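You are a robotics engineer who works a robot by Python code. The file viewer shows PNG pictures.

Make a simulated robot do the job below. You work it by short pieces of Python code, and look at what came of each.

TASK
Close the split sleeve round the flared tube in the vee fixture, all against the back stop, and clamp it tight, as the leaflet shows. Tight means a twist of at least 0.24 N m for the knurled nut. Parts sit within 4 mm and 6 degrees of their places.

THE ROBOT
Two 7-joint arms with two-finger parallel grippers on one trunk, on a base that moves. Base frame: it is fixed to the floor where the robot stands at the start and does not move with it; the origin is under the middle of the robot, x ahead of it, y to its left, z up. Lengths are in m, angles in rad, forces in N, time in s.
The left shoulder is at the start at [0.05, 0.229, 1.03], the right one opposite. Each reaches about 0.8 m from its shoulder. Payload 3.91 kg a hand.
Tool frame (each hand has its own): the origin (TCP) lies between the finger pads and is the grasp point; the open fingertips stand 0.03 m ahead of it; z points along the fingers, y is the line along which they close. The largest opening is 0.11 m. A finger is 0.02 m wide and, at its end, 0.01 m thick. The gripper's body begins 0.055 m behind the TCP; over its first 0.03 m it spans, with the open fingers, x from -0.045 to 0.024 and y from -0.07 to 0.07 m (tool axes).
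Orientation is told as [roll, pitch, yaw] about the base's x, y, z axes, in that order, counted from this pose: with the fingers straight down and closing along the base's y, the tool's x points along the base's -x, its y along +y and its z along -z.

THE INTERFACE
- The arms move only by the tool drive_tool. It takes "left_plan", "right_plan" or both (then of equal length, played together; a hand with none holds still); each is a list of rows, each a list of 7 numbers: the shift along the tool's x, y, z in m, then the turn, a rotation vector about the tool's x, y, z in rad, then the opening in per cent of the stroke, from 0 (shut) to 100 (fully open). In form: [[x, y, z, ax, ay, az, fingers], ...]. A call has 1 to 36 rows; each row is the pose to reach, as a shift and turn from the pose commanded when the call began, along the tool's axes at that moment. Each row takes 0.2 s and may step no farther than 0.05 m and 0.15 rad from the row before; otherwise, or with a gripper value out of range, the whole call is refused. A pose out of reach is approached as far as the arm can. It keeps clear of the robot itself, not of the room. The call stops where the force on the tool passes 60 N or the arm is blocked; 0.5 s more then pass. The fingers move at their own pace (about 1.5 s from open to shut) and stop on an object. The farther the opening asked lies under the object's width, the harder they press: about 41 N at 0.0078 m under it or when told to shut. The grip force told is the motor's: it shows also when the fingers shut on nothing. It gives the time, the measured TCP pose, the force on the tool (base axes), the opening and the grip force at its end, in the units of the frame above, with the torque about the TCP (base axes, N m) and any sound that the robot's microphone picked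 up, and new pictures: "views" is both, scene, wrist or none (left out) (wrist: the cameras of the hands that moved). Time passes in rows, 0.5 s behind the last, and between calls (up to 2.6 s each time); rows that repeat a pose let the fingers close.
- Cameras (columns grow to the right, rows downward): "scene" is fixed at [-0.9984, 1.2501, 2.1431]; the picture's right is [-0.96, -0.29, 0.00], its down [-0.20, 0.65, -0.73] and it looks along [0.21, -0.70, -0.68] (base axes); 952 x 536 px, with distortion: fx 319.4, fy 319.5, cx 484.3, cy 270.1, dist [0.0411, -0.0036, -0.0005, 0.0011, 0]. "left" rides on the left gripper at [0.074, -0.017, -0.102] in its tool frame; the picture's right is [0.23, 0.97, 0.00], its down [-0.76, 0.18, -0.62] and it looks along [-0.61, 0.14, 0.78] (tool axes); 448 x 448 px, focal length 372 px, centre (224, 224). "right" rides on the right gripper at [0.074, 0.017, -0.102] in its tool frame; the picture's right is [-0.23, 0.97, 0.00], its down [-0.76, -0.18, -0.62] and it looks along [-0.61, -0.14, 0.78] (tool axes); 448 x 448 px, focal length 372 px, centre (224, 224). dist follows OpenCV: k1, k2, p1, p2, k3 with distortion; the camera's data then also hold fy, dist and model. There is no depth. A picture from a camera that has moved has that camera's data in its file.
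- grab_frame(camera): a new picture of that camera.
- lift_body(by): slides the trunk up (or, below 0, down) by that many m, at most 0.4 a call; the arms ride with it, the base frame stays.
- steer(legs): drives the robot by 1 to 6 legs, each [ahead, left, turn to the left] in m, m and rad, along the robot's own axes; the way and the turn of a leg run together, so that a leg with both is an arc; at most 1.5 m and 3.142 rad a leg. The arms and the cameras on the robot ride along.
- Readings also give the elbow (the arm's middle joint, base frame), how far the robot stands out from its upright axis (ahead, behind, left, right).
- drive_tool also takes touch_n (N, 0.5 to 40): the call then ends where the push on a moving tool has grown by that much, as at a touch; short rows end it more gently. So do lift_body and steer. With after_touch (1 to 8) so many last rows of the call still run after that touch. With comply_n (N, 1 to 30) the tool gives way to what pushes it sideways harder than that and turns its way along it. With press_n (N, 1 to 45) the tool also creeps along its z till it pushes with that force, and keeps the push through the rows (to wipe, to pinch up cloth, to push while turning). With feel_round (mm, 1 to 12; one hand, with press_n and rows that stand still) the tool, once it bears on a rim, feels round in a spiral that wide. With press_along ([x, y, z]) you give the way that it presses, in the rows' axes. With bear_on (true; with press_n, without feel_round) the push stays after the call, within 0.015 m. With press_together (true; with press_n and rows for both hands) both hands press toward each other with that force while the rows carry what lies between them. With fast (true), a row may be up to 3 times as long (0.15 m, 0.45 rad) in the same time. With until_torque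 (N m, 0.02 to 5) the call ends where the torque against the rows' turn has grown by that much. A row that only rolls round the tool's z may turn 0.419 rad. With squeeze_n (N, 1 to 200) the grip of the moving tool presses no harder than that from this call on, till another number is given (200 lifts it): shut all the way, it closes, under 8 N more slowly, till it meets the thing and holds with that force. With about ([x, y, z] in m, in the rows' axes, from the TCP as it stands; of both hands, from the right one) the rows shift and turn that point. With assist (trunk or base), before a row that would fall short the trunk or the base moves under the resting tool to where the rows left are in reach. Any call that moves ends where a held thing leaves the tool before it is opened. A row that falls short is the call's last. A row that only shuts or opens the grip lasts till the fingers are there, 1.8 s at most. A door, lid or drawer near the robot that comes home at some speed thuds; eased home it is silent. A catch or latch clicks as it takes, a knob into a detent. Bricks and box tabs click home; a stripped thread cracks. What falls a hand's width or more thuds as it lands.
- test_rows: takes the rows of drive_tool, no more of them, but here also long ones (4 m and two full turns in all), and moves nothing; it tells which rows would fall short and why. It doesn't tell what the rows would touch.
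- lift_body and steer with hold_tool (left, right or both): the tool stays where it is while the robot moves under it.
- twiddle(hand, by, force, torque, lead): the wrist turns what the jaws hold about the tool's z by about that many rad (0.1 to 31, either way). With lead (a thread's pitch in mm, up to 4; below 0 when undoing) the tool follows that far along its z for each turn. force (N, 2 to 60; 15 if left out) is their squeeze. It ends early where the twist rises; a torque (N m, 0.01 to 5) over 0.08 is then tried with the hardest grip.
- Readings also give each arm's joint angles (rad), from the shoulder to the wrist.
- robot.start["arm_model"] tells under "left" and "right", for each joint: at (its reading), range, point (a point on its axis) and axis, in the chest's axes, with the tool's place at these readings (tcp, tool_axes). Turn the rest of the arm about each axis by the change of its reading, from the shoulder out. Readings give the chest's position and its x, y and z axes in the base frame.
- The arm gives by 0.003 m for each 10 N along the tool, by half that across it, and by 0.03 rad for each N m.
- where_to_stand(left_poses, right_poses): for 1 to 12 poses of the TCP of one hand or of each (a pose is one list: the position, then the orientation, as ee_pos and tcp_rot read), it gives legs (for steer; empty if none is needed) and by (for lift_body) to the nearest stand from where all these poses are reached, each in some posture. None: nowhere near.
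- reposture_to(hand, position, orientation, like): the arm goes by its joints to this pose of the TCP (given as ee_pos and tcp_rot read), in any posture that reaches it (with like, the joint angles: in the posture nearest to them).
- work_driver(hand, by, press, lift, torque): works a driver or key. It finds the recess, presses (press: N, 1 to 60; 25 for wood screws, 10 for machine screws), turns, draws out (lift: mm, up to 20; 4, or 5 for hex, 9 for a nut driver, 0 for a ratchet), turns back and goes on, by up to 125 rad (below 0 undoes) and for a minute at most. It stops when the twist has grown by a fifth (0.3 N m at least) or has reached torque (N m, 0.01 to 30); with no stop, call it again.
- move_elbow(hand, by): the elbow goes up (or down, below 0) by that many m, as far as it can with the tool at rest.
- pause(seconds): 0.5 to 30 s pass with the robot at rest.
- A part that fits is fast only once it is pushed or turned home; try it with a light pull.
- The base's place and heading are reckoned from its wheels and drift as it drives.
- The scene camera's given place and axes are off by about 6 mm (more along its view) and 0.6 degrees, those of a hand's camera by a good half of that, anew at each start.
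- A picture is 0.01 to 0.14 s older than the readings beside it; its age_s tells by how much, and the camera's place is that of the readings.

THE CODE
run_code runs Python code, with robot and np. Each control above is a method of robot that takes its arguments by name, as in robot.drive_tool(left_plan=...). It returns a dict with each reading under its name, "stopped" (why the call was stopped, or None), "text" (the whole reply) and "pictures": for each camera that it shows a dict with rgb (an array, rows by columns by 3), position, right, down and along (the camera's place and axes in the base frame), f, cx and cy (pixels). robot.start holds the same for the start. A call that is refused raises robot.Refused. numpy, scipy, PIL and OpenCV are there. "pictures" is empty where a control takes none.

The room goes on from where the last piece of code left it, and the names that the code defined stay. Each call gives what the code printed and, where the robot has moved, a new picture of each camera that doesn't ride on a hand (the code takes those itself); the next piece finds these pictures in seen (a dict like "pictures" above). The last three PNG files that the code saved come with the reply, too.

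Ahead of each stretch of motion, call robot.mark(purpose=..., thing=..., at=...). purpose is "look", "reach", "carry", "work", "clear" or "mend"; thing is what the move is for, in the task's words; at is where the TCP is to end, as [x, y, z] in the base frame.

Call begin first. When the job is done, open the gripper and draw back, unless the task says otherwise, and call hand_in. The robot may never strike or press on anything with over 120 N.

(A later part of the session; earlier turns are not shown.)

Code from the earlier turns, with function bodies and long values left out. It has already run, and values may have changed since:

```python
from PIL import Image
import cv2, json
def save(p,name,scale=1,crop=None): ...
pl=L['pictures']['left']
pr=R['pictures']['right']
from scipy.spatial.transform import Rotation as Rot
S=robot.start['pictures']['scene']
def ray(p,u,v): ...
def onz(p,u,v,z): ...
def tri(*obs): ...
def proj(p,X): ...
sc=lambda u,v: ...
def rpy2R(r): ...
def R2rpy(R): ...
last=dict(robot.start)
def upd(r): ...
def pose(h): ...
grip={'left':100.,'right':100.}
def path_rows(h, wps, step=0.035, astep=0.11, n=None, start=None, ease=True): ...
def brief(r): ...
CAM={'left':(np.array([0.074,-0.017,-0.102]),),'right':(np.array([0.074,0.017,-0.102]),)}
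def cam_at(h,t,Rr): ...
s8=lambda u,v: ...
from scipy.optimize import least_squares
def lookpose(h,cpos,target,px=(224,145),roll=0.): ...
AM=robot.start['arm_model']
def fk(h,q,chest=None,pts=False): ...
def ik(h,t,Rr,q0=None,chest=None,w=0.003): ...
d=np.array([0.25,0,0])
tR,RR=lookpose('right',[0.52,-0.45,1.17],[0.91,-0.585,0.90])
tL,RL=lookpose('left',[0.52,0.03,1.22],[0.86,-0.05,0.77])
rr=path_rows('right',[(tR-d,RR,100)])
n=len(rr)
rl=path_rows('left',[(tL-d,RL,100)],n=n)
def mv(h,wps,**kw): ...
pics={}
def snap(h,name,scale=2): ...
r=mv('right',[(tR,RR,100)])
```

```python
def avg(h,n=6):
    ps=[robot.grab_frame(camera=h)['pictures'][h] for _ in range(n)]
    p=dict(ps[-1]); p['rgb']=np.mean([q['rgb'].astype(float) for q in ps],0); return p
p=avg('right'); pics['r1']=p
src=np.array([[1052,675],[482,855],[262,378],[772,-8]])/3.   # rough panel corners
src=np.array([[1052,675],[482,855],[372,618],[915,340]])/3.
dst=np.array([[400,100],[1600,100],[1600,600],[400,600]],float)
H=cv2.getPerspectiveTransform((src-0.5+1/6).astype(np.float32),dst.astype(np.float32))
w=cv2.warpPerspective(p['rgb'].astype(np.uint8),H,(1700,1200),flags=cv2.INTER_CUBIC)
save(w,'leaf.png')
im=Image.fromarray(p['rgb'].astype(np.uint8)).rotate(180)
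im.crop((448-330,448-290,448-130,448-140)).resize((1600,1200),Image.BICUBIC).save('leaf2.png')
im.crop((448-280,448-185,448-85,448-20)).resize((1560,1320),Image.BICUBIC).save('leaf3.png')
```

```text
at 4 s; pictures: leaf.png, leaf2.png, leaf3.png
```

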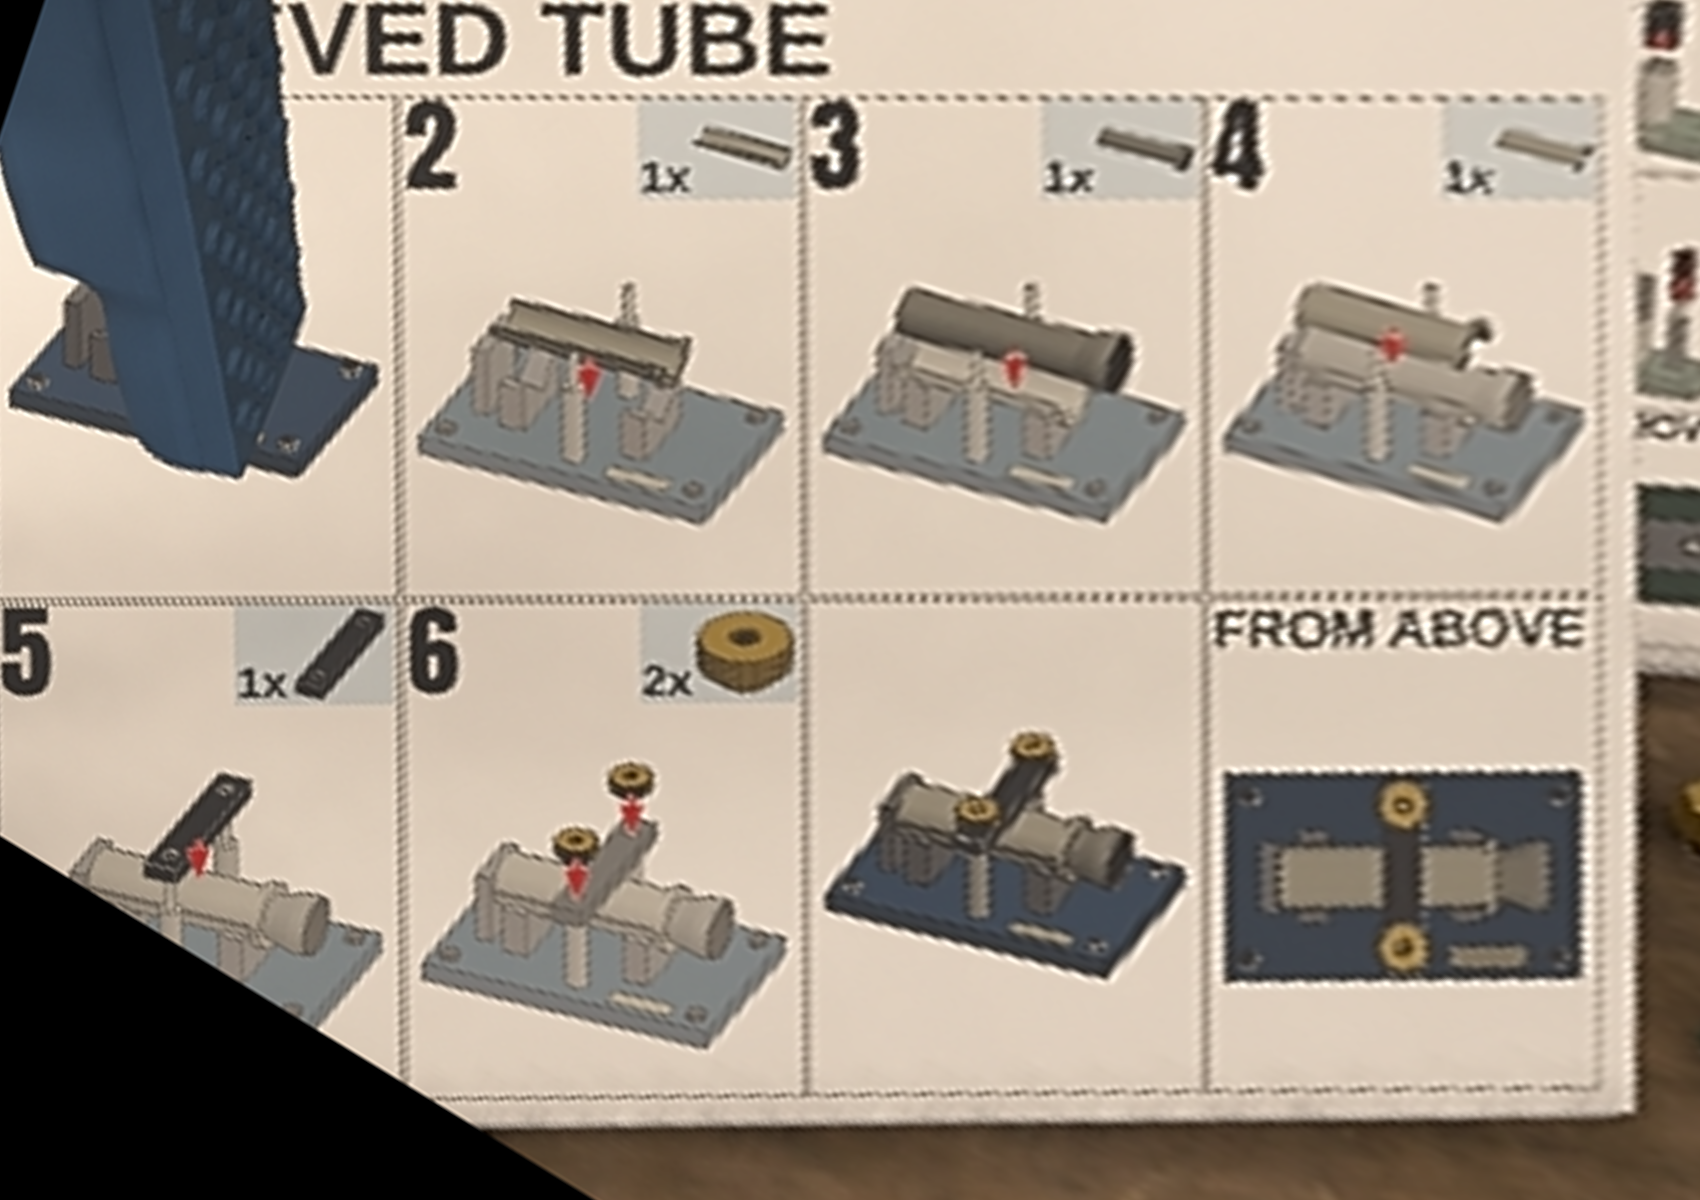

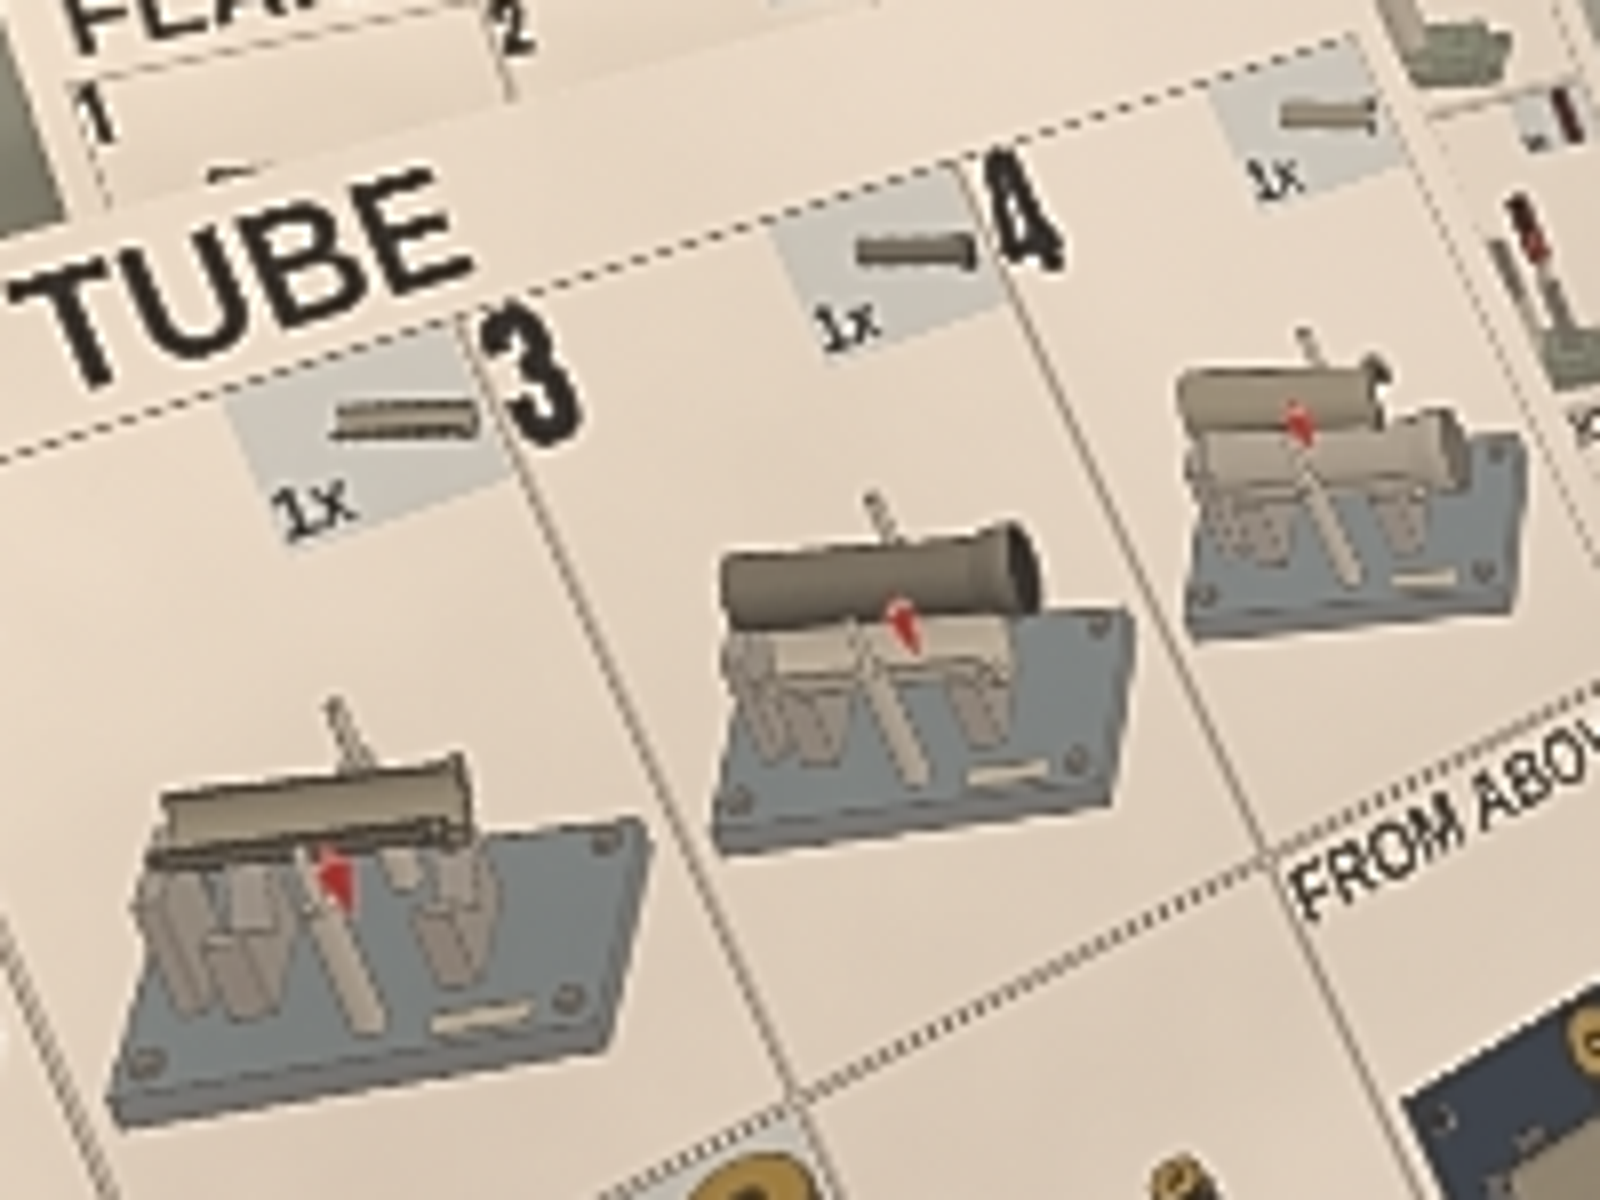

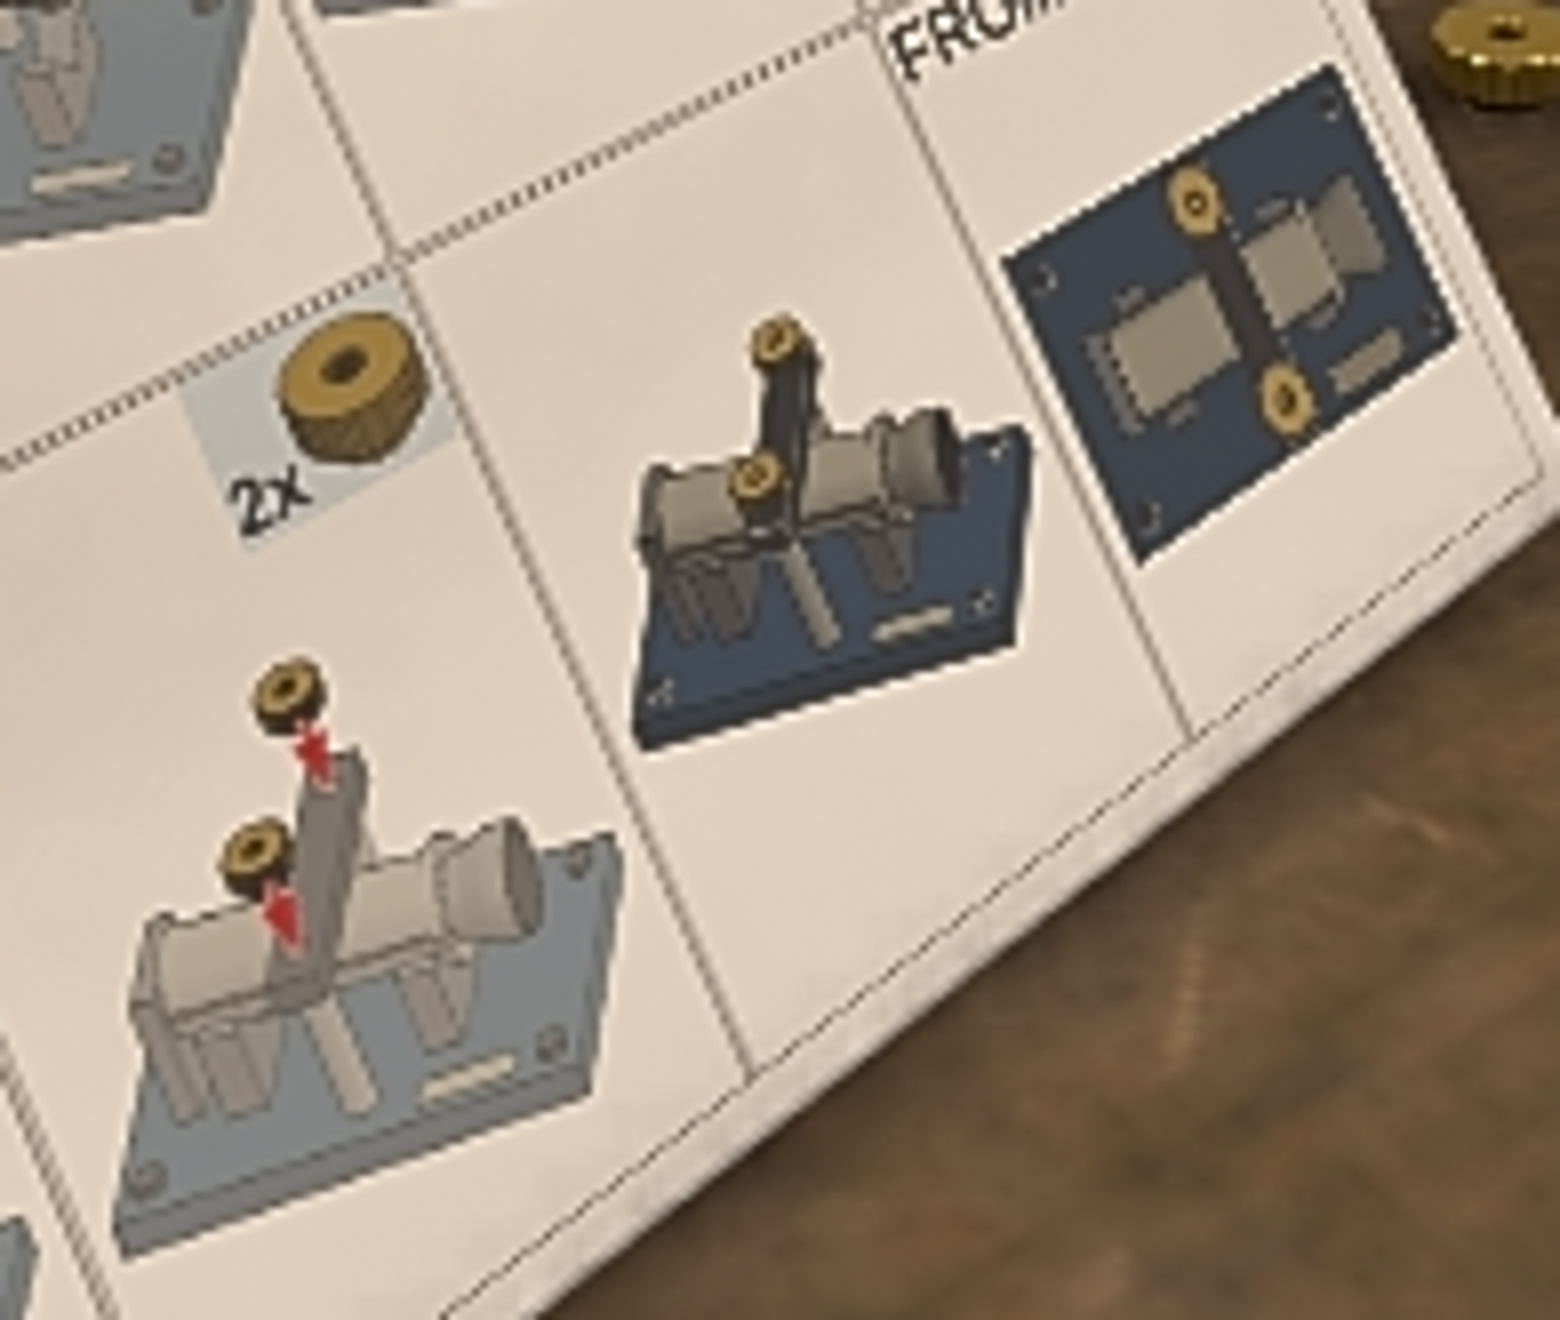

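```python
p=avg('left'); pics['l1']=p; l1=p
def zoom(p,name,box,scale,grid=10,marks=None):
    from PIL import ImageDraw
    a=np.clip(p['rgb'],0,255).astype(np.uint8)
    im=Image.fromarray(a).crop(box).resize(((box[2]-box[0])*scale,(box[3]-box[1])*scale),Image.BICUBIC)
    d=ImageDraw.Draw(im)
    if grid:
        for u in range((box[0]//grid+1)*grid,box[2],grid):
            x=(u-box[0])*scale; d.line([x,0,x,8],fill=(255,255,0)); d.text((x+2,8),str(u),fill=(255,255,0))
        for v in range((box[1]//grid+1)*grid,box[3],grid):
            y=(v-box[1])*scale; d.line([0,y,8,y],fill=(255,255,0)); d.text((10,y-4),str(v),fill=(255,255,0))
    if marks is not None:
        for u,v in marks:
            x=(u-box[0])*scale;y=(v-box[1])*scale; d.ellipse([x-2,y-2,x+2,y+2],fill=(255,0,0))
    im.save(name)
zoom(l1,'a.png',(0,0,230,160),6); zoom(l1,'b.png',(220,130,448,320),6)
S2=avg('scene'); zoom(S2,'c.png',(195,190,335,300),10)
for n,a,b in [('plateNL',(122.5,200),(215,14)),('plateFL',(123,269),(201,139)),('boltN',(109.5,209.5),(199.5,28.5)),('boltF',(113,264),(190,128.5)),('hole1',(206,281),(306,159)),('hole2',(262.5,285.5),(378,166.5))]:
    print(n,tri((pl,*a),(l1,*b)))
```

```text
plateNL (array([0.7089, 0.0407, 0.8157]), [0.00039329988665331766, 0.000393299886653371])
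plateFL (array([0.8429, 0.0518, 0.8192]), [0.0018664387576569426, 0.0018664387576569188])
boltN (array([0.7232, 0.0269, 0.8243]), [0.00177859647690028, 0.0017785964769003535])
boltF (array([0.8308, 0.0364, 0.8233]), [0.0018086472524073524, 0.001808647252407321])
hole1 (array([0.8383, 0.1859, 0.8208]), [0.001450105531934868, 0.001450105531934975])
hole2 (array([0.8269, 0.279 , 0.8214]), [0.001325084937858696, 0.0013250849378585341])
at 4 s; pictures: a.png, b.png, c.png
```

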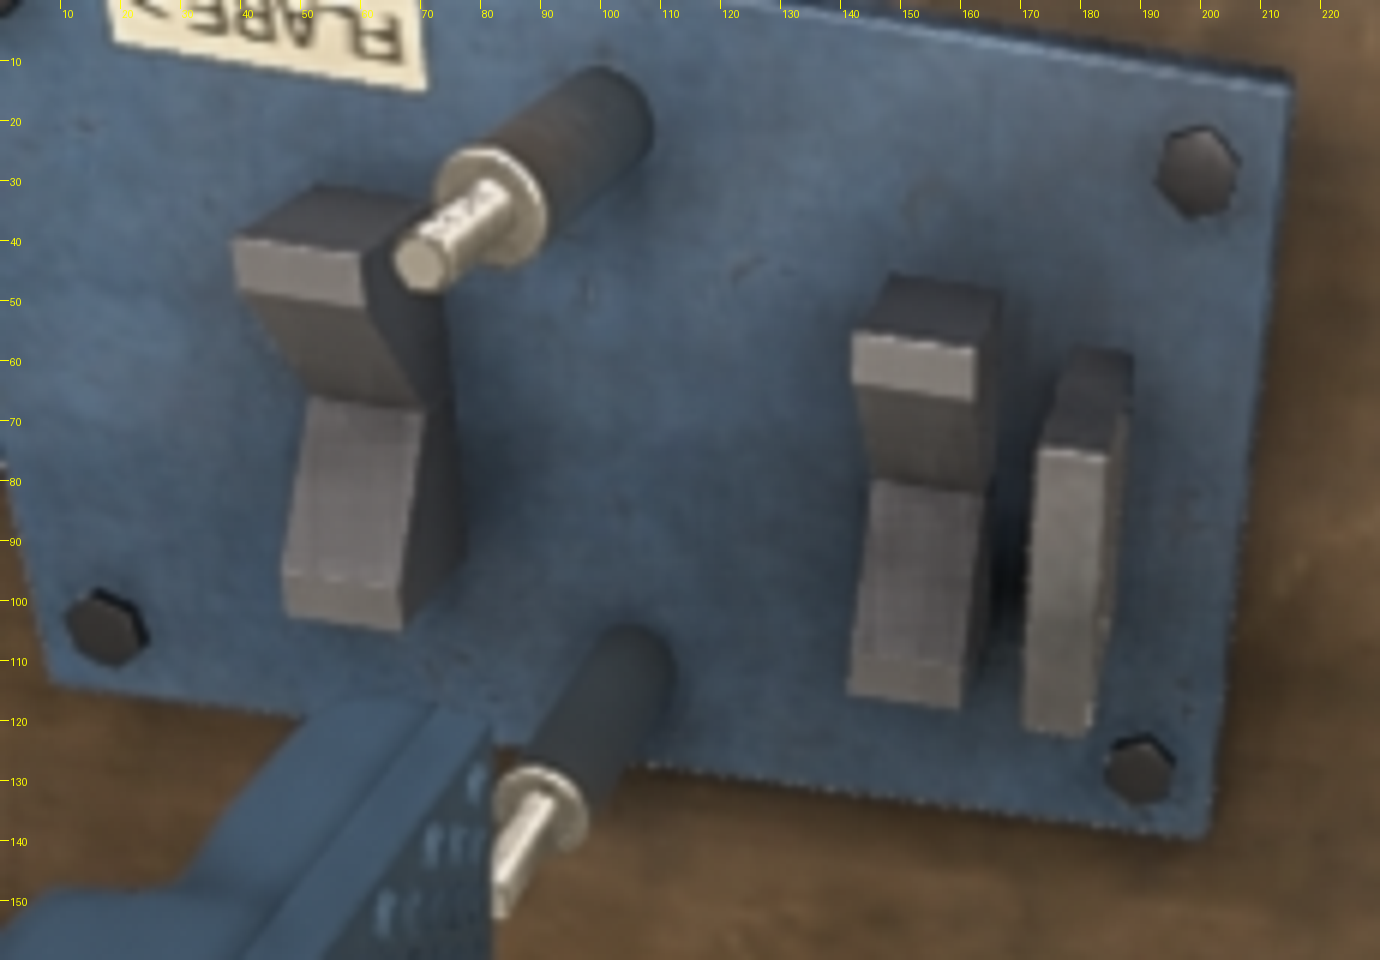

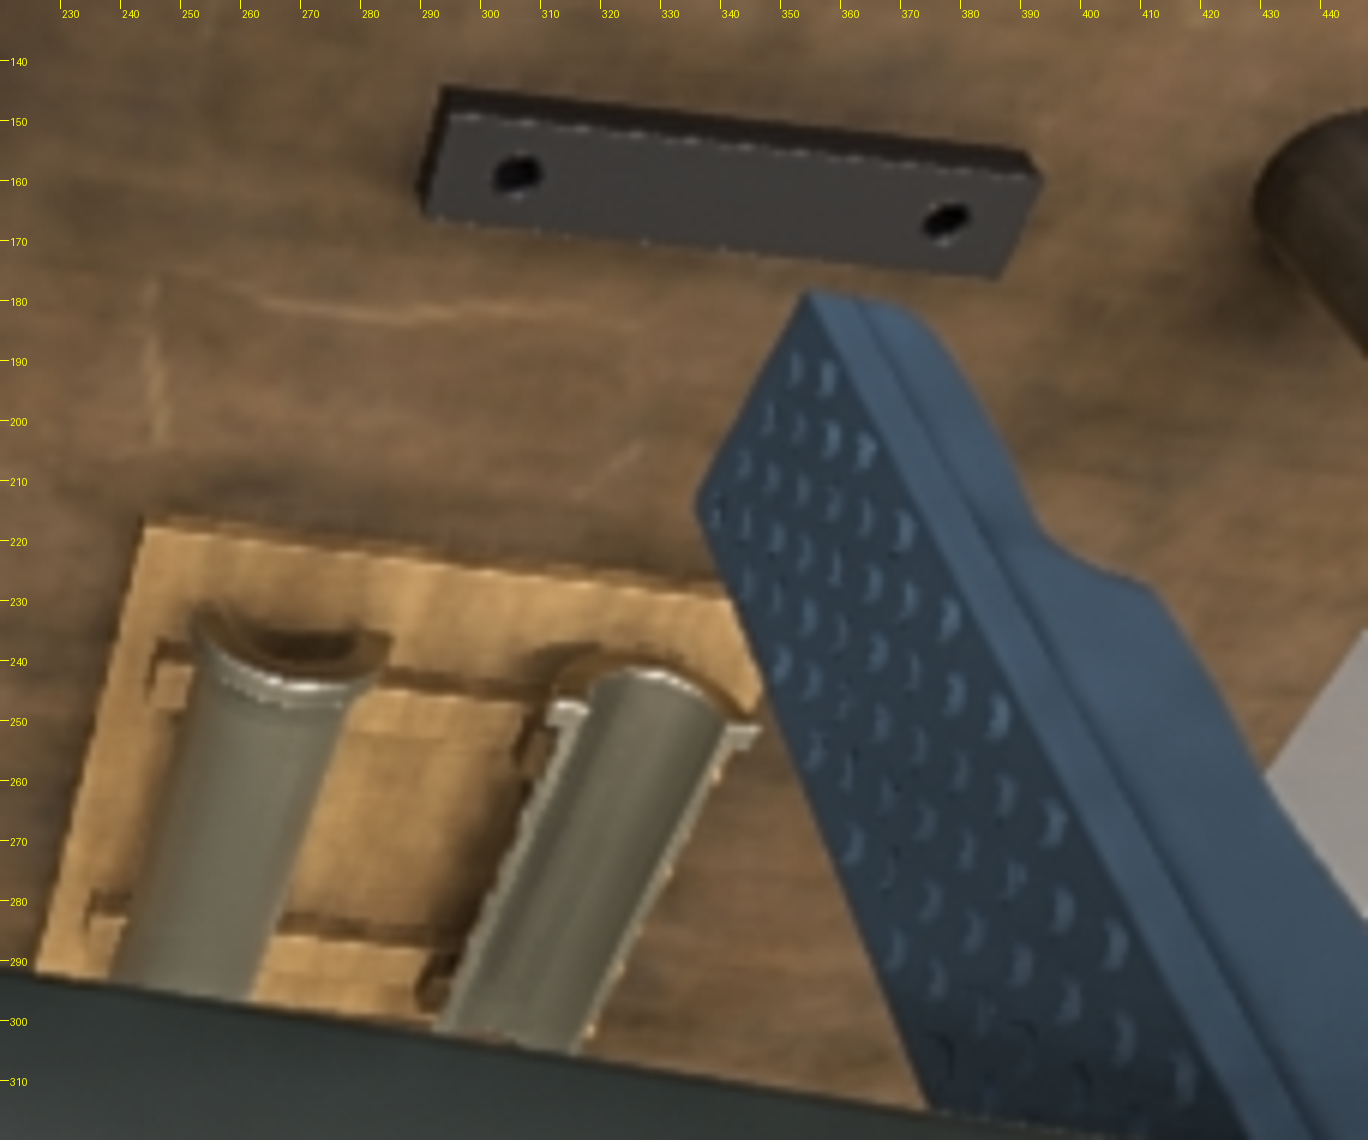

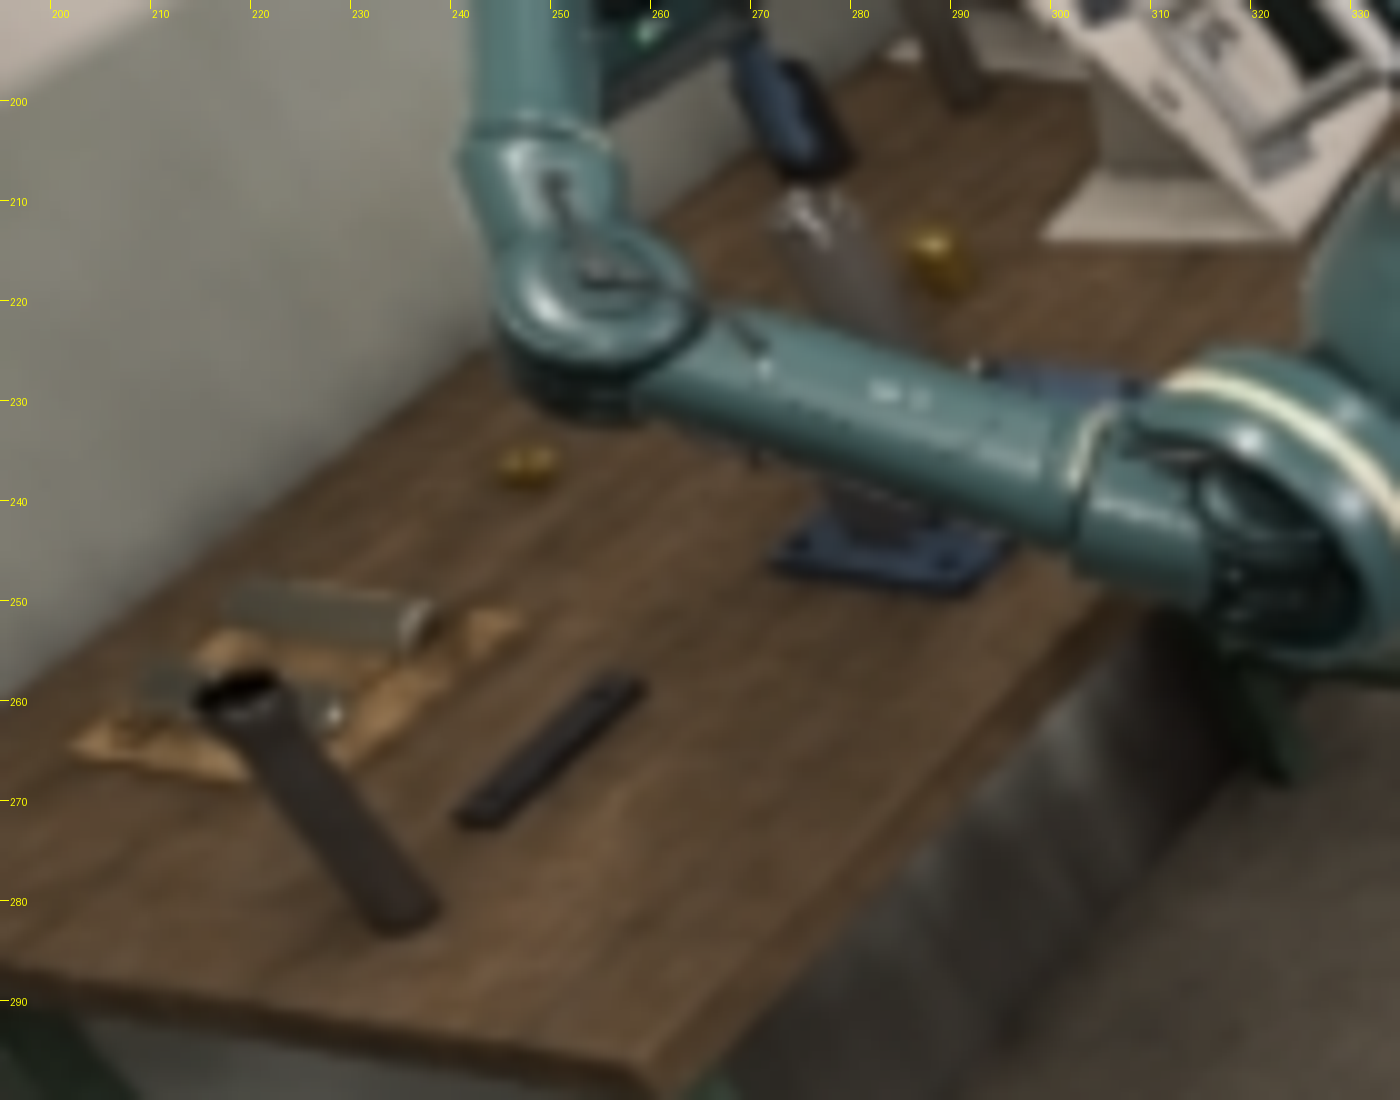

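```python
r1=pics['r1']
ZT=0.81
print('nut right of leaflet',onz(r1,91.5,180,ZT+0.012))
print('leaflet BR',onz(r1,83,125,ZT+0.002), 'B',onz(r1,240,0,ZT+.002))
print('nut1',onz(l1,148.5,263.5,ZT+0.012), onz(S2,247.7,236.7,ZT+0.006), tri((l1,148.5,262),(S2,247.7,236.7)))
print('gold',onz(S2,288.5,217,ZT+0.005))
print('tube base',onz(S2,235,281,ZT),onz(l1,445,164,ZT))
print('corner',onz(S2,260,306.5,ZT),onz(pl,409,181.5,ZT),onz(S2,*sc(30,688),ZT))
print('strap',onz(S2,257.5,258.5,ZT+.01),onz(S2,243,271.5,ZT+.01))
print('upper',onz(l1,268,243,ZT+0.04),onz(l1,250,296,ZT+0.04),'lower',onz(l1,329,249,ZT+0.035),onz(l1,304,303,ZT+0.035))
print('edge',onz(pl,100,141,ZT),onz(pl,300,168,ZT),onz(pr,370,219,ZT),onz(pr,70,290,ZT))
zoom(S2,'c.png',(260,100,440,250),8)
zoom(r1,'b.png',(0,80,160,280),6)
zoom(S,'a.png',(250,180,340,260),12)
```

```text
nut right of leaflet [ 0.9878 -0.8757  0.822 ]
leaflet BR [ 0.8695 -0.7866  0.812 ] B [ 0.7951 -0.5081  0.812 ]
nut1 [1.0679 0.0144 0.822 ] [1.0323 0.0433 0.816 ] (array([1.0981, 0.0095, 0.7804]), [0.006808811812483255, 0.006808811812482912])
gold [ 0.9488 -0.233   0.815 ]
tube base [0.7718 0.3964 0.81  ] [0.809  0.3704 0.81  ]
corner [0.4876 0.5118 0.81  ] [0.5936 0.4146 0.81  ] [1.1186 0.5105 0.81  ]
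strap [0.793  0.2073 0.82  ] [0.7807 0.3265 0.82  ]
upper [0.9608 0.1731 0.85  ] [1.0739 0.1793 0.85  ] lower [0.9557 0.2631 0.845 ] [1.0757 0.2713 0.845 ]
edge [0.6285 0.0063 0.81  ] [0.6076 0.2639 0.81  ] [ 0.6289 -0.048   0.81  ] [ 0.666  -0.4901  0.81  ]
at 4 s; pictures: c.png, b.png, a.png
```

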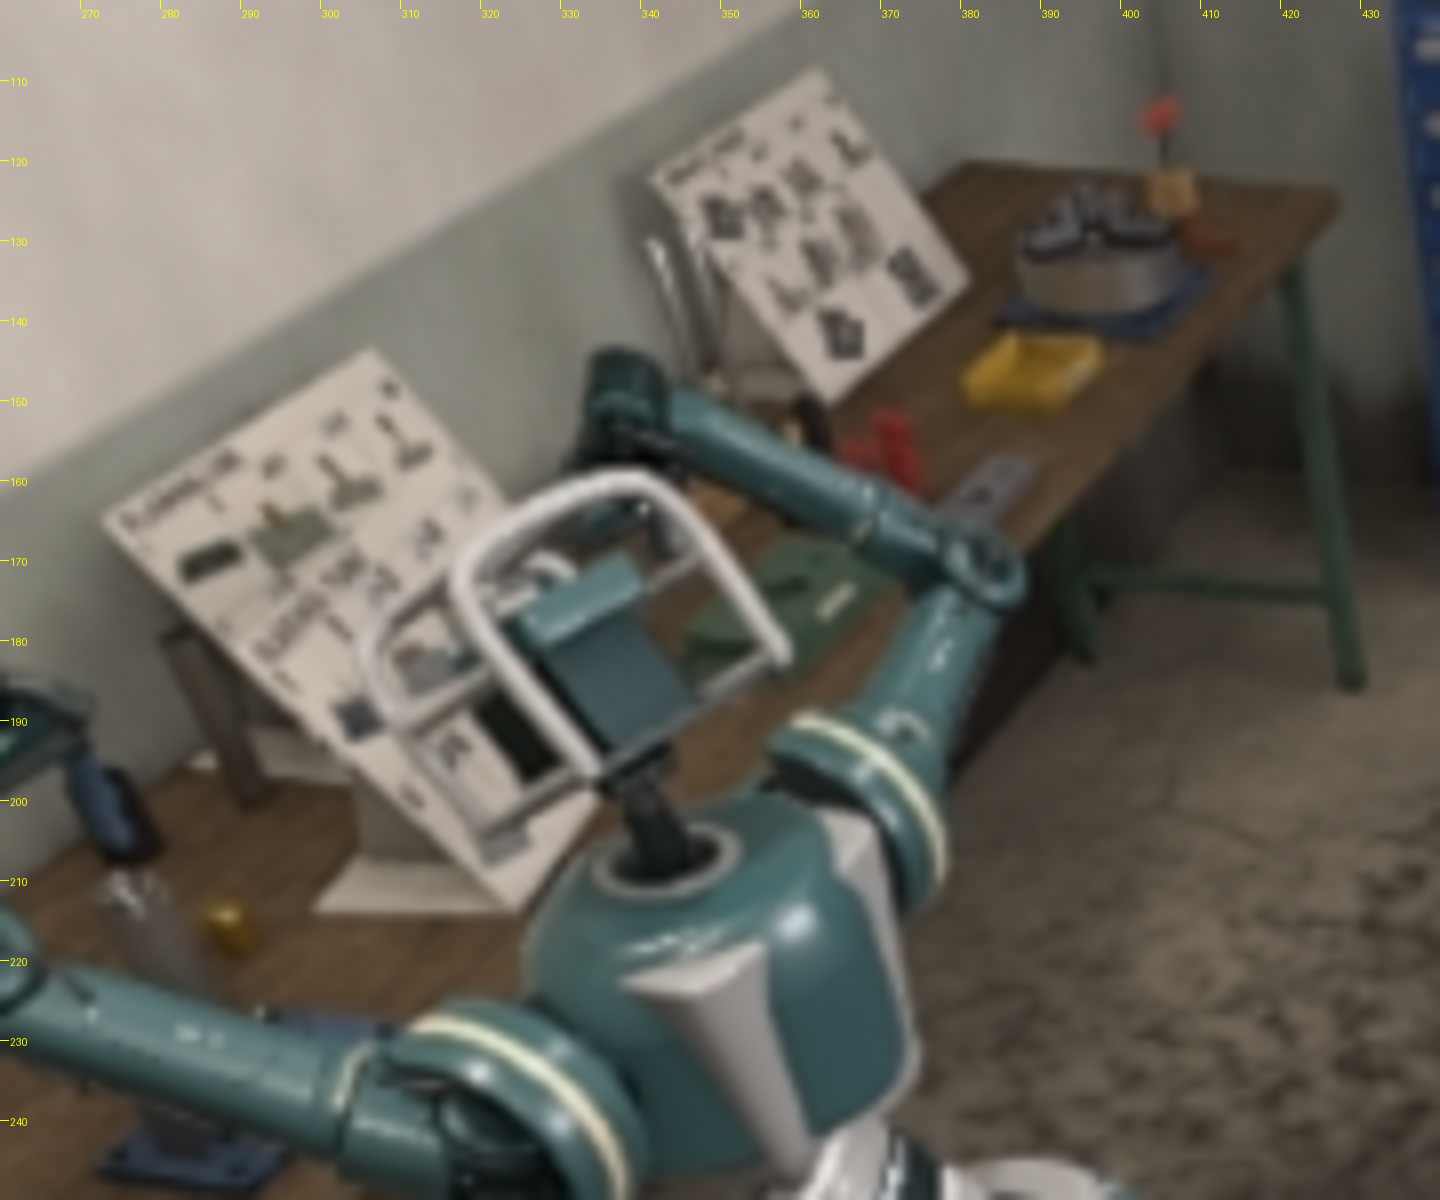

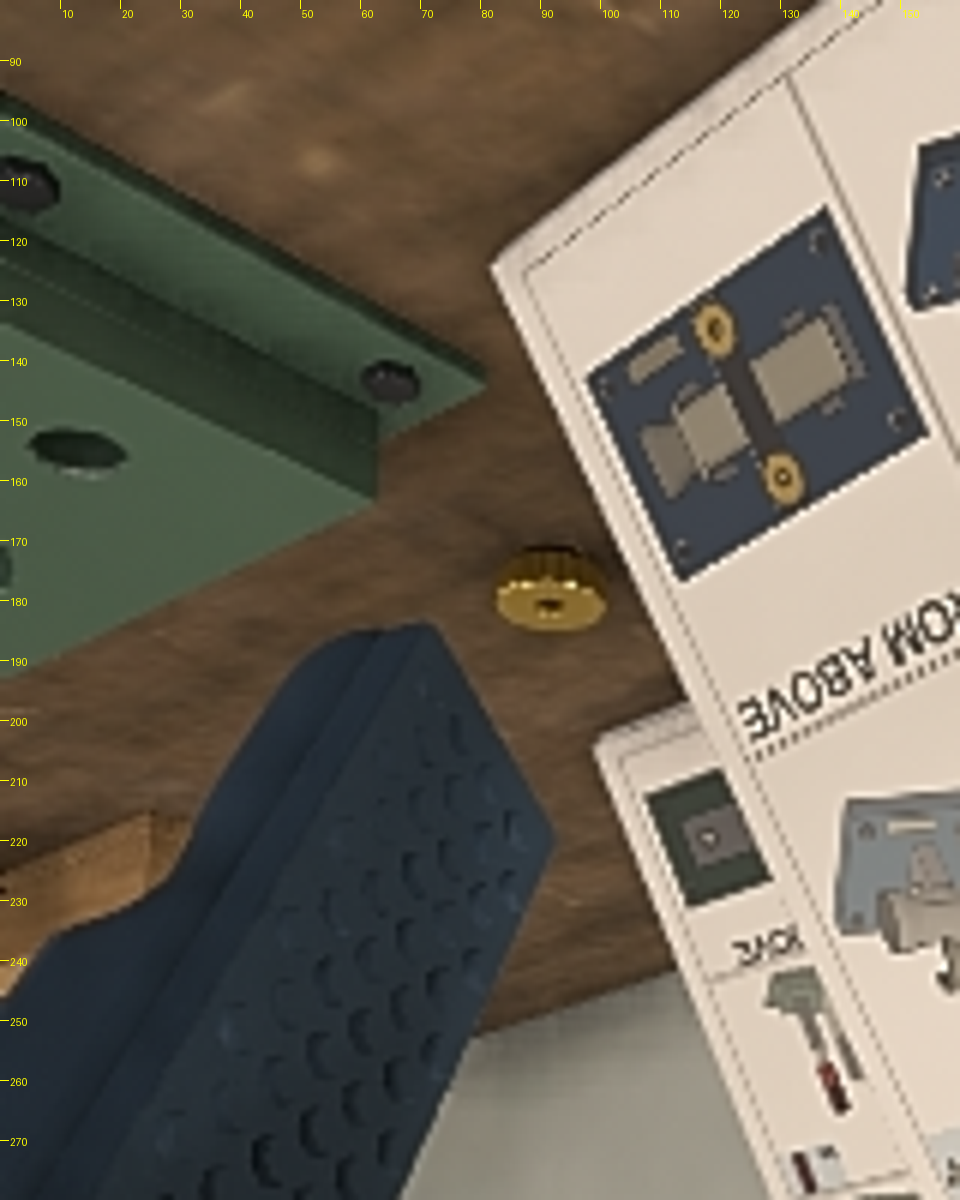

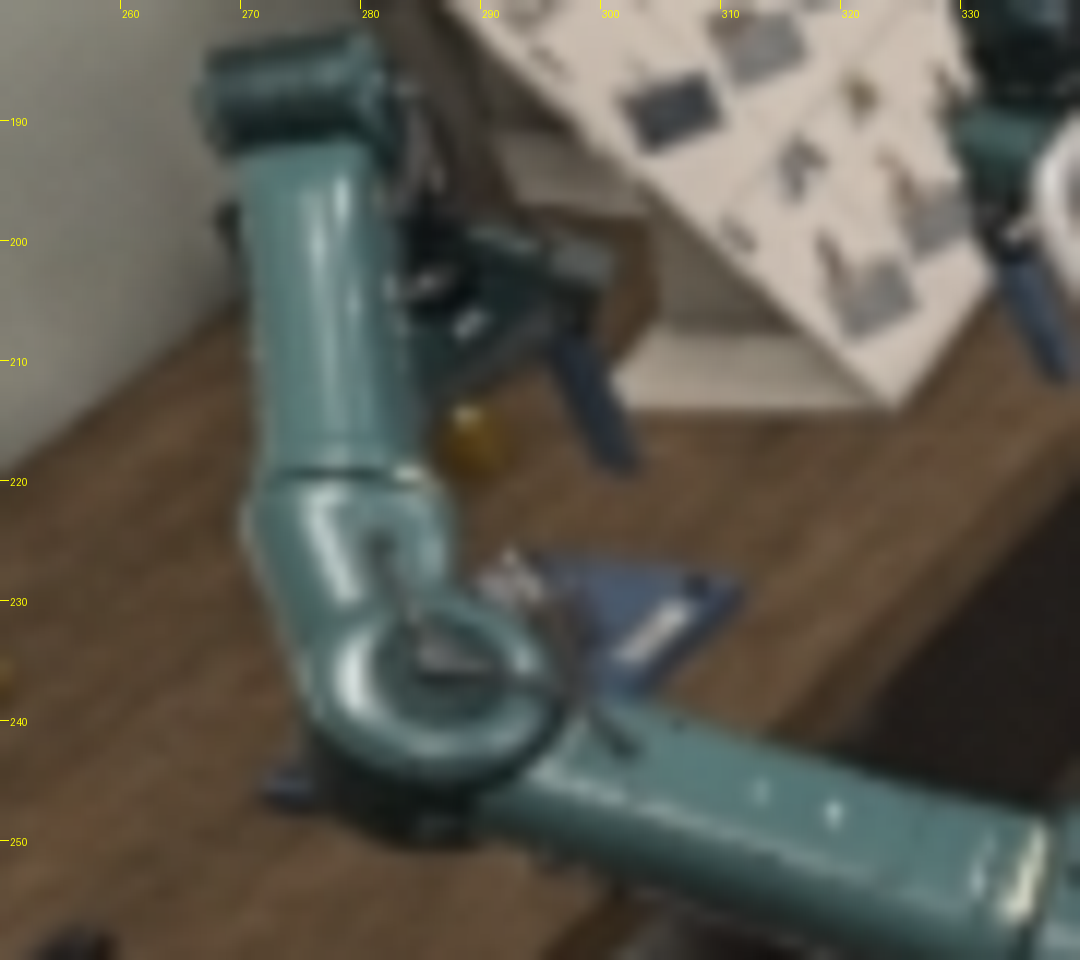

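```python
zoom(S,'a.png',(320,190,460,370),7); zoom(S2,'b.png',(290,180,430,360),7)
def ony(p,u,v,y):
    o,d=ray(p,u,v); return o+d*(y-o[1])/d[1]
print('leaf2 BR',onz(r1,99,204,ZT+.002))
print('green corner',onz(r1,81,144,ZT+.01),onz(r1,62.5,163,ZT+0.04),'wood',onz(r1,25,216,ZT+0.04))
# leaflet plane by PnP from the rectified grid
Hi=np.linalg.inv(H)
g=np.array([[400,100],[1600,100],[1600,1090],[400,1100],[1637,1113],[800,600]],float)
uv=cv2.perspectiveTransform(g[None],Hi)[0]+0.5
def f(x):
    o=np.array([x[0],x[1],ZT]); e=np.array([np.sin(x[2]),-np.cos(x[2]),0]); up=np.array([np.cos(x[2])*np.cos(x[3]),np.sin(x[2])*np.cos(x[3]),np.sin(x[3])])
    P=o+np.outer((g[:,0]-1637)*x[4],e)+np.outer((1120-g[:,1])*x[5],up)
    f.o,f.e,f.up=o,e,up
    return (proj(r1,P)-uv).ravel()
s=least_squares(f,[0.87,-0.79,0.2,0.9,0.00024,0.00024]); print(s.x,np.abs(s.fun).max()); f(s.x)
W=1680*s.x[4];Hh=1180*s.x[5]
print('corners',f.o,f.o-W*f.e,f.o+Hh*f.up,f.o-W*f.e+Hh*f.up)
print('scene BL',onz(S,324.4,213.8,ZT))
o2=onz(r1,99,204,ZT+.002)
print('leaf2 top-left guess',o2-W*f.e+Hh*f.up, proj(S,[o2-W*f.e+Hh*f.up,o2+Hh*f.up,f.o-W*f.e,f.o-W*f.e+Hh*f.up]))
print(robot.where_to_stand(right_poses=[[0.988,-0.876,0.84,0,0,0]])['text'])
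```

```text
leaf2 BR [ 1.0887 -0.9455  0.812 ]
green corner [ 0.8955 -0.8143  0.82  ] [ 0.886  -0.8402  0.85  ] wood [ 0.9869 -1.0363  0.85  ]
[ 0.8668 -0.7882  0.2395  1.0358  0.0002  0.0003] 0.6074665785005209
corners [ 0.8668 -0.7882  0.81  ] [ 0.7683 -0.385   0.81  ] [ 1.0194 -0.751   1.0751] [ 0.921  -0.3477  1.0751]
scene BL [ 0.7387 -0.3528  0.81  ]
leaf2 top-left guess [ 1.1429 -0.505   1.0771] [[277.6677 162.874 ]
 [303.8646 141.1191]
 [323.7496 210.886 ]
 [287.7554 177.1062]]
legs: [[0.225, -0.3, 0.0], [0.0, 0.0, 0.262]]
by: 0.0
at 4 s; pictures: scene, a.png, b.png
```

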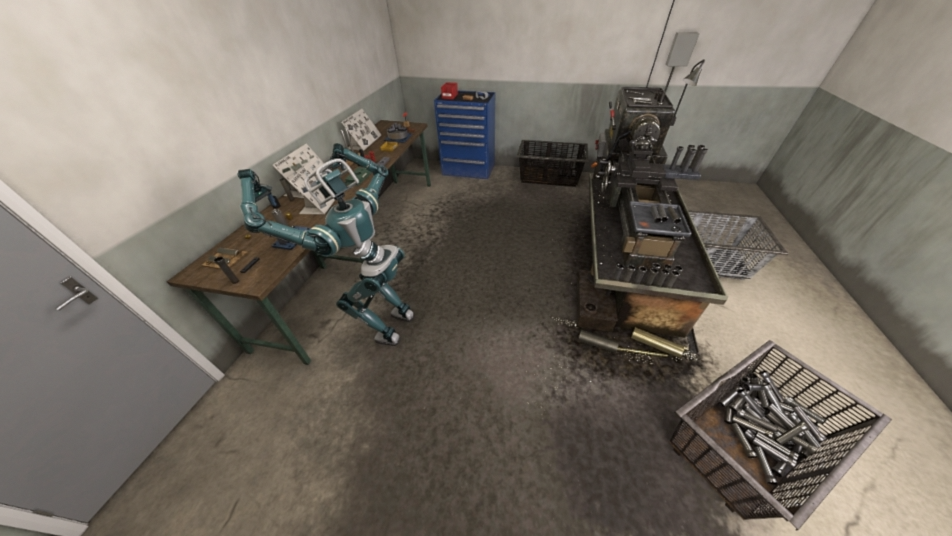

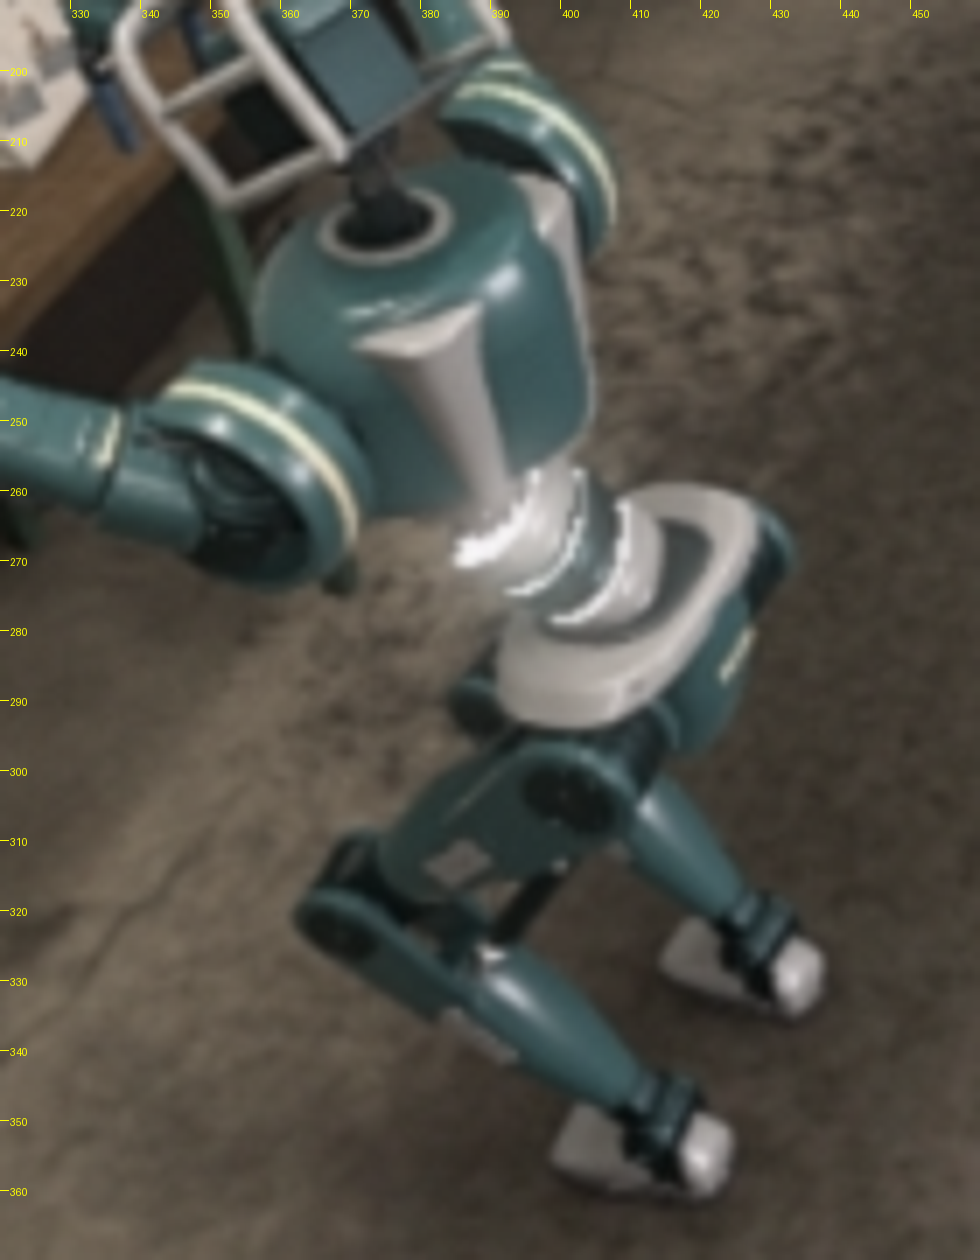

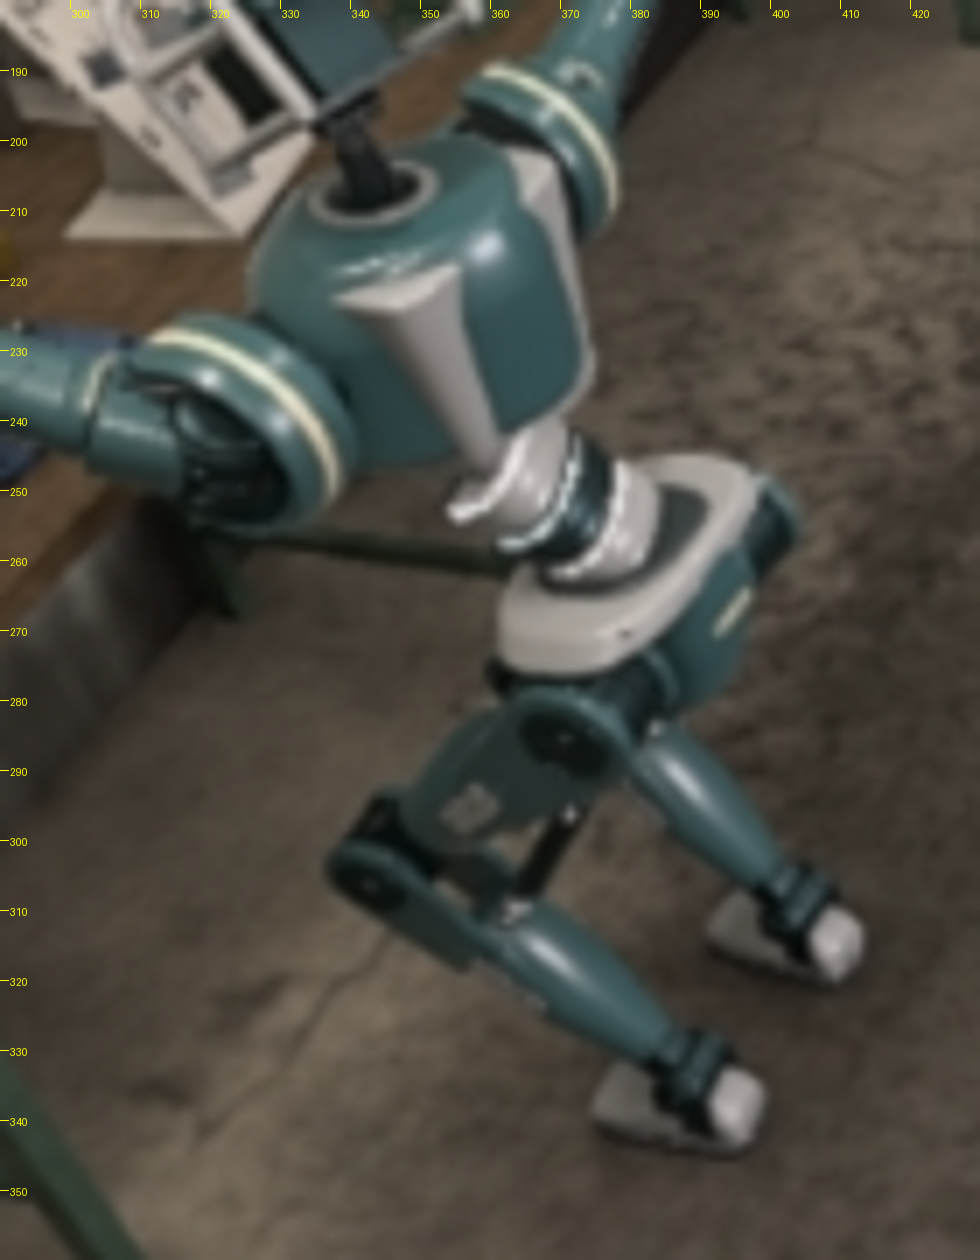

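```python
def leg_to(x,y,th):
    bx,by,bh=last['robot x, y, heading']; d=th-bh; a=bh+d/2
    v=np.array([[np.cos(a),np.sin(a)],[-np.sin(a),np.cos(a)]])@np.array([x-bx,y-by])
    k=np.sinc(d/2/np.pi)
    return [float(v[0]/k),float(v[1]/k),float(d)]
print('table leg',onz(S,307,362,0),onz(S2,323,267,0))
lg=leg_to(0.41,-0.43,0.26); print(lg)
robot.mark(purpose='reach',thing='second knurled nut',at=[0.988,-0.876,0.84])
r=upd(robot.steer(legs=[lg])); brief(r); print(r['robot x, y, heading'],r['chest position'])
pics['l2']=avg('left',3); pics['r2']=avg('right',3)
save(pics['l2'],'l2.png',2); save(pics['r2'],'r2.png',2)
```

```text
table leg [0.6424 0.3999 0.    ] [ 1.2064 -0.5215  0.    ]
[0.11156466252730851, -0.37153701612811935, 0.258]
stopped: None t 8.1
left [0.8172, -0.1742, 1.1361] [0.0, 0.0, 0.277] F [-0.1, -0.4, -0.3] T [-0.01, 0.0, 0.03] gap 0.1099 gf 0.0 q [2.15, 0.417, -1.499, 1.253, -1.129, 2.007, -2.187]
right [0.8796, -0.7199, 1.1202] [-0.001, -0.531, 0.065] F [-0.6, 0.2, -0.5] T [0.01, 0.04, 0.01] gap 0.1099 gf 0.0 q [2.347, 1.395, -1.51, 1.936, -1.511, 1.902, -2.423]
[0.406, -0.4256, 0.278] [0.4066, -0.4236, 1.0298]
at 8 s; pictures: scene, l2.png, r2.png
```

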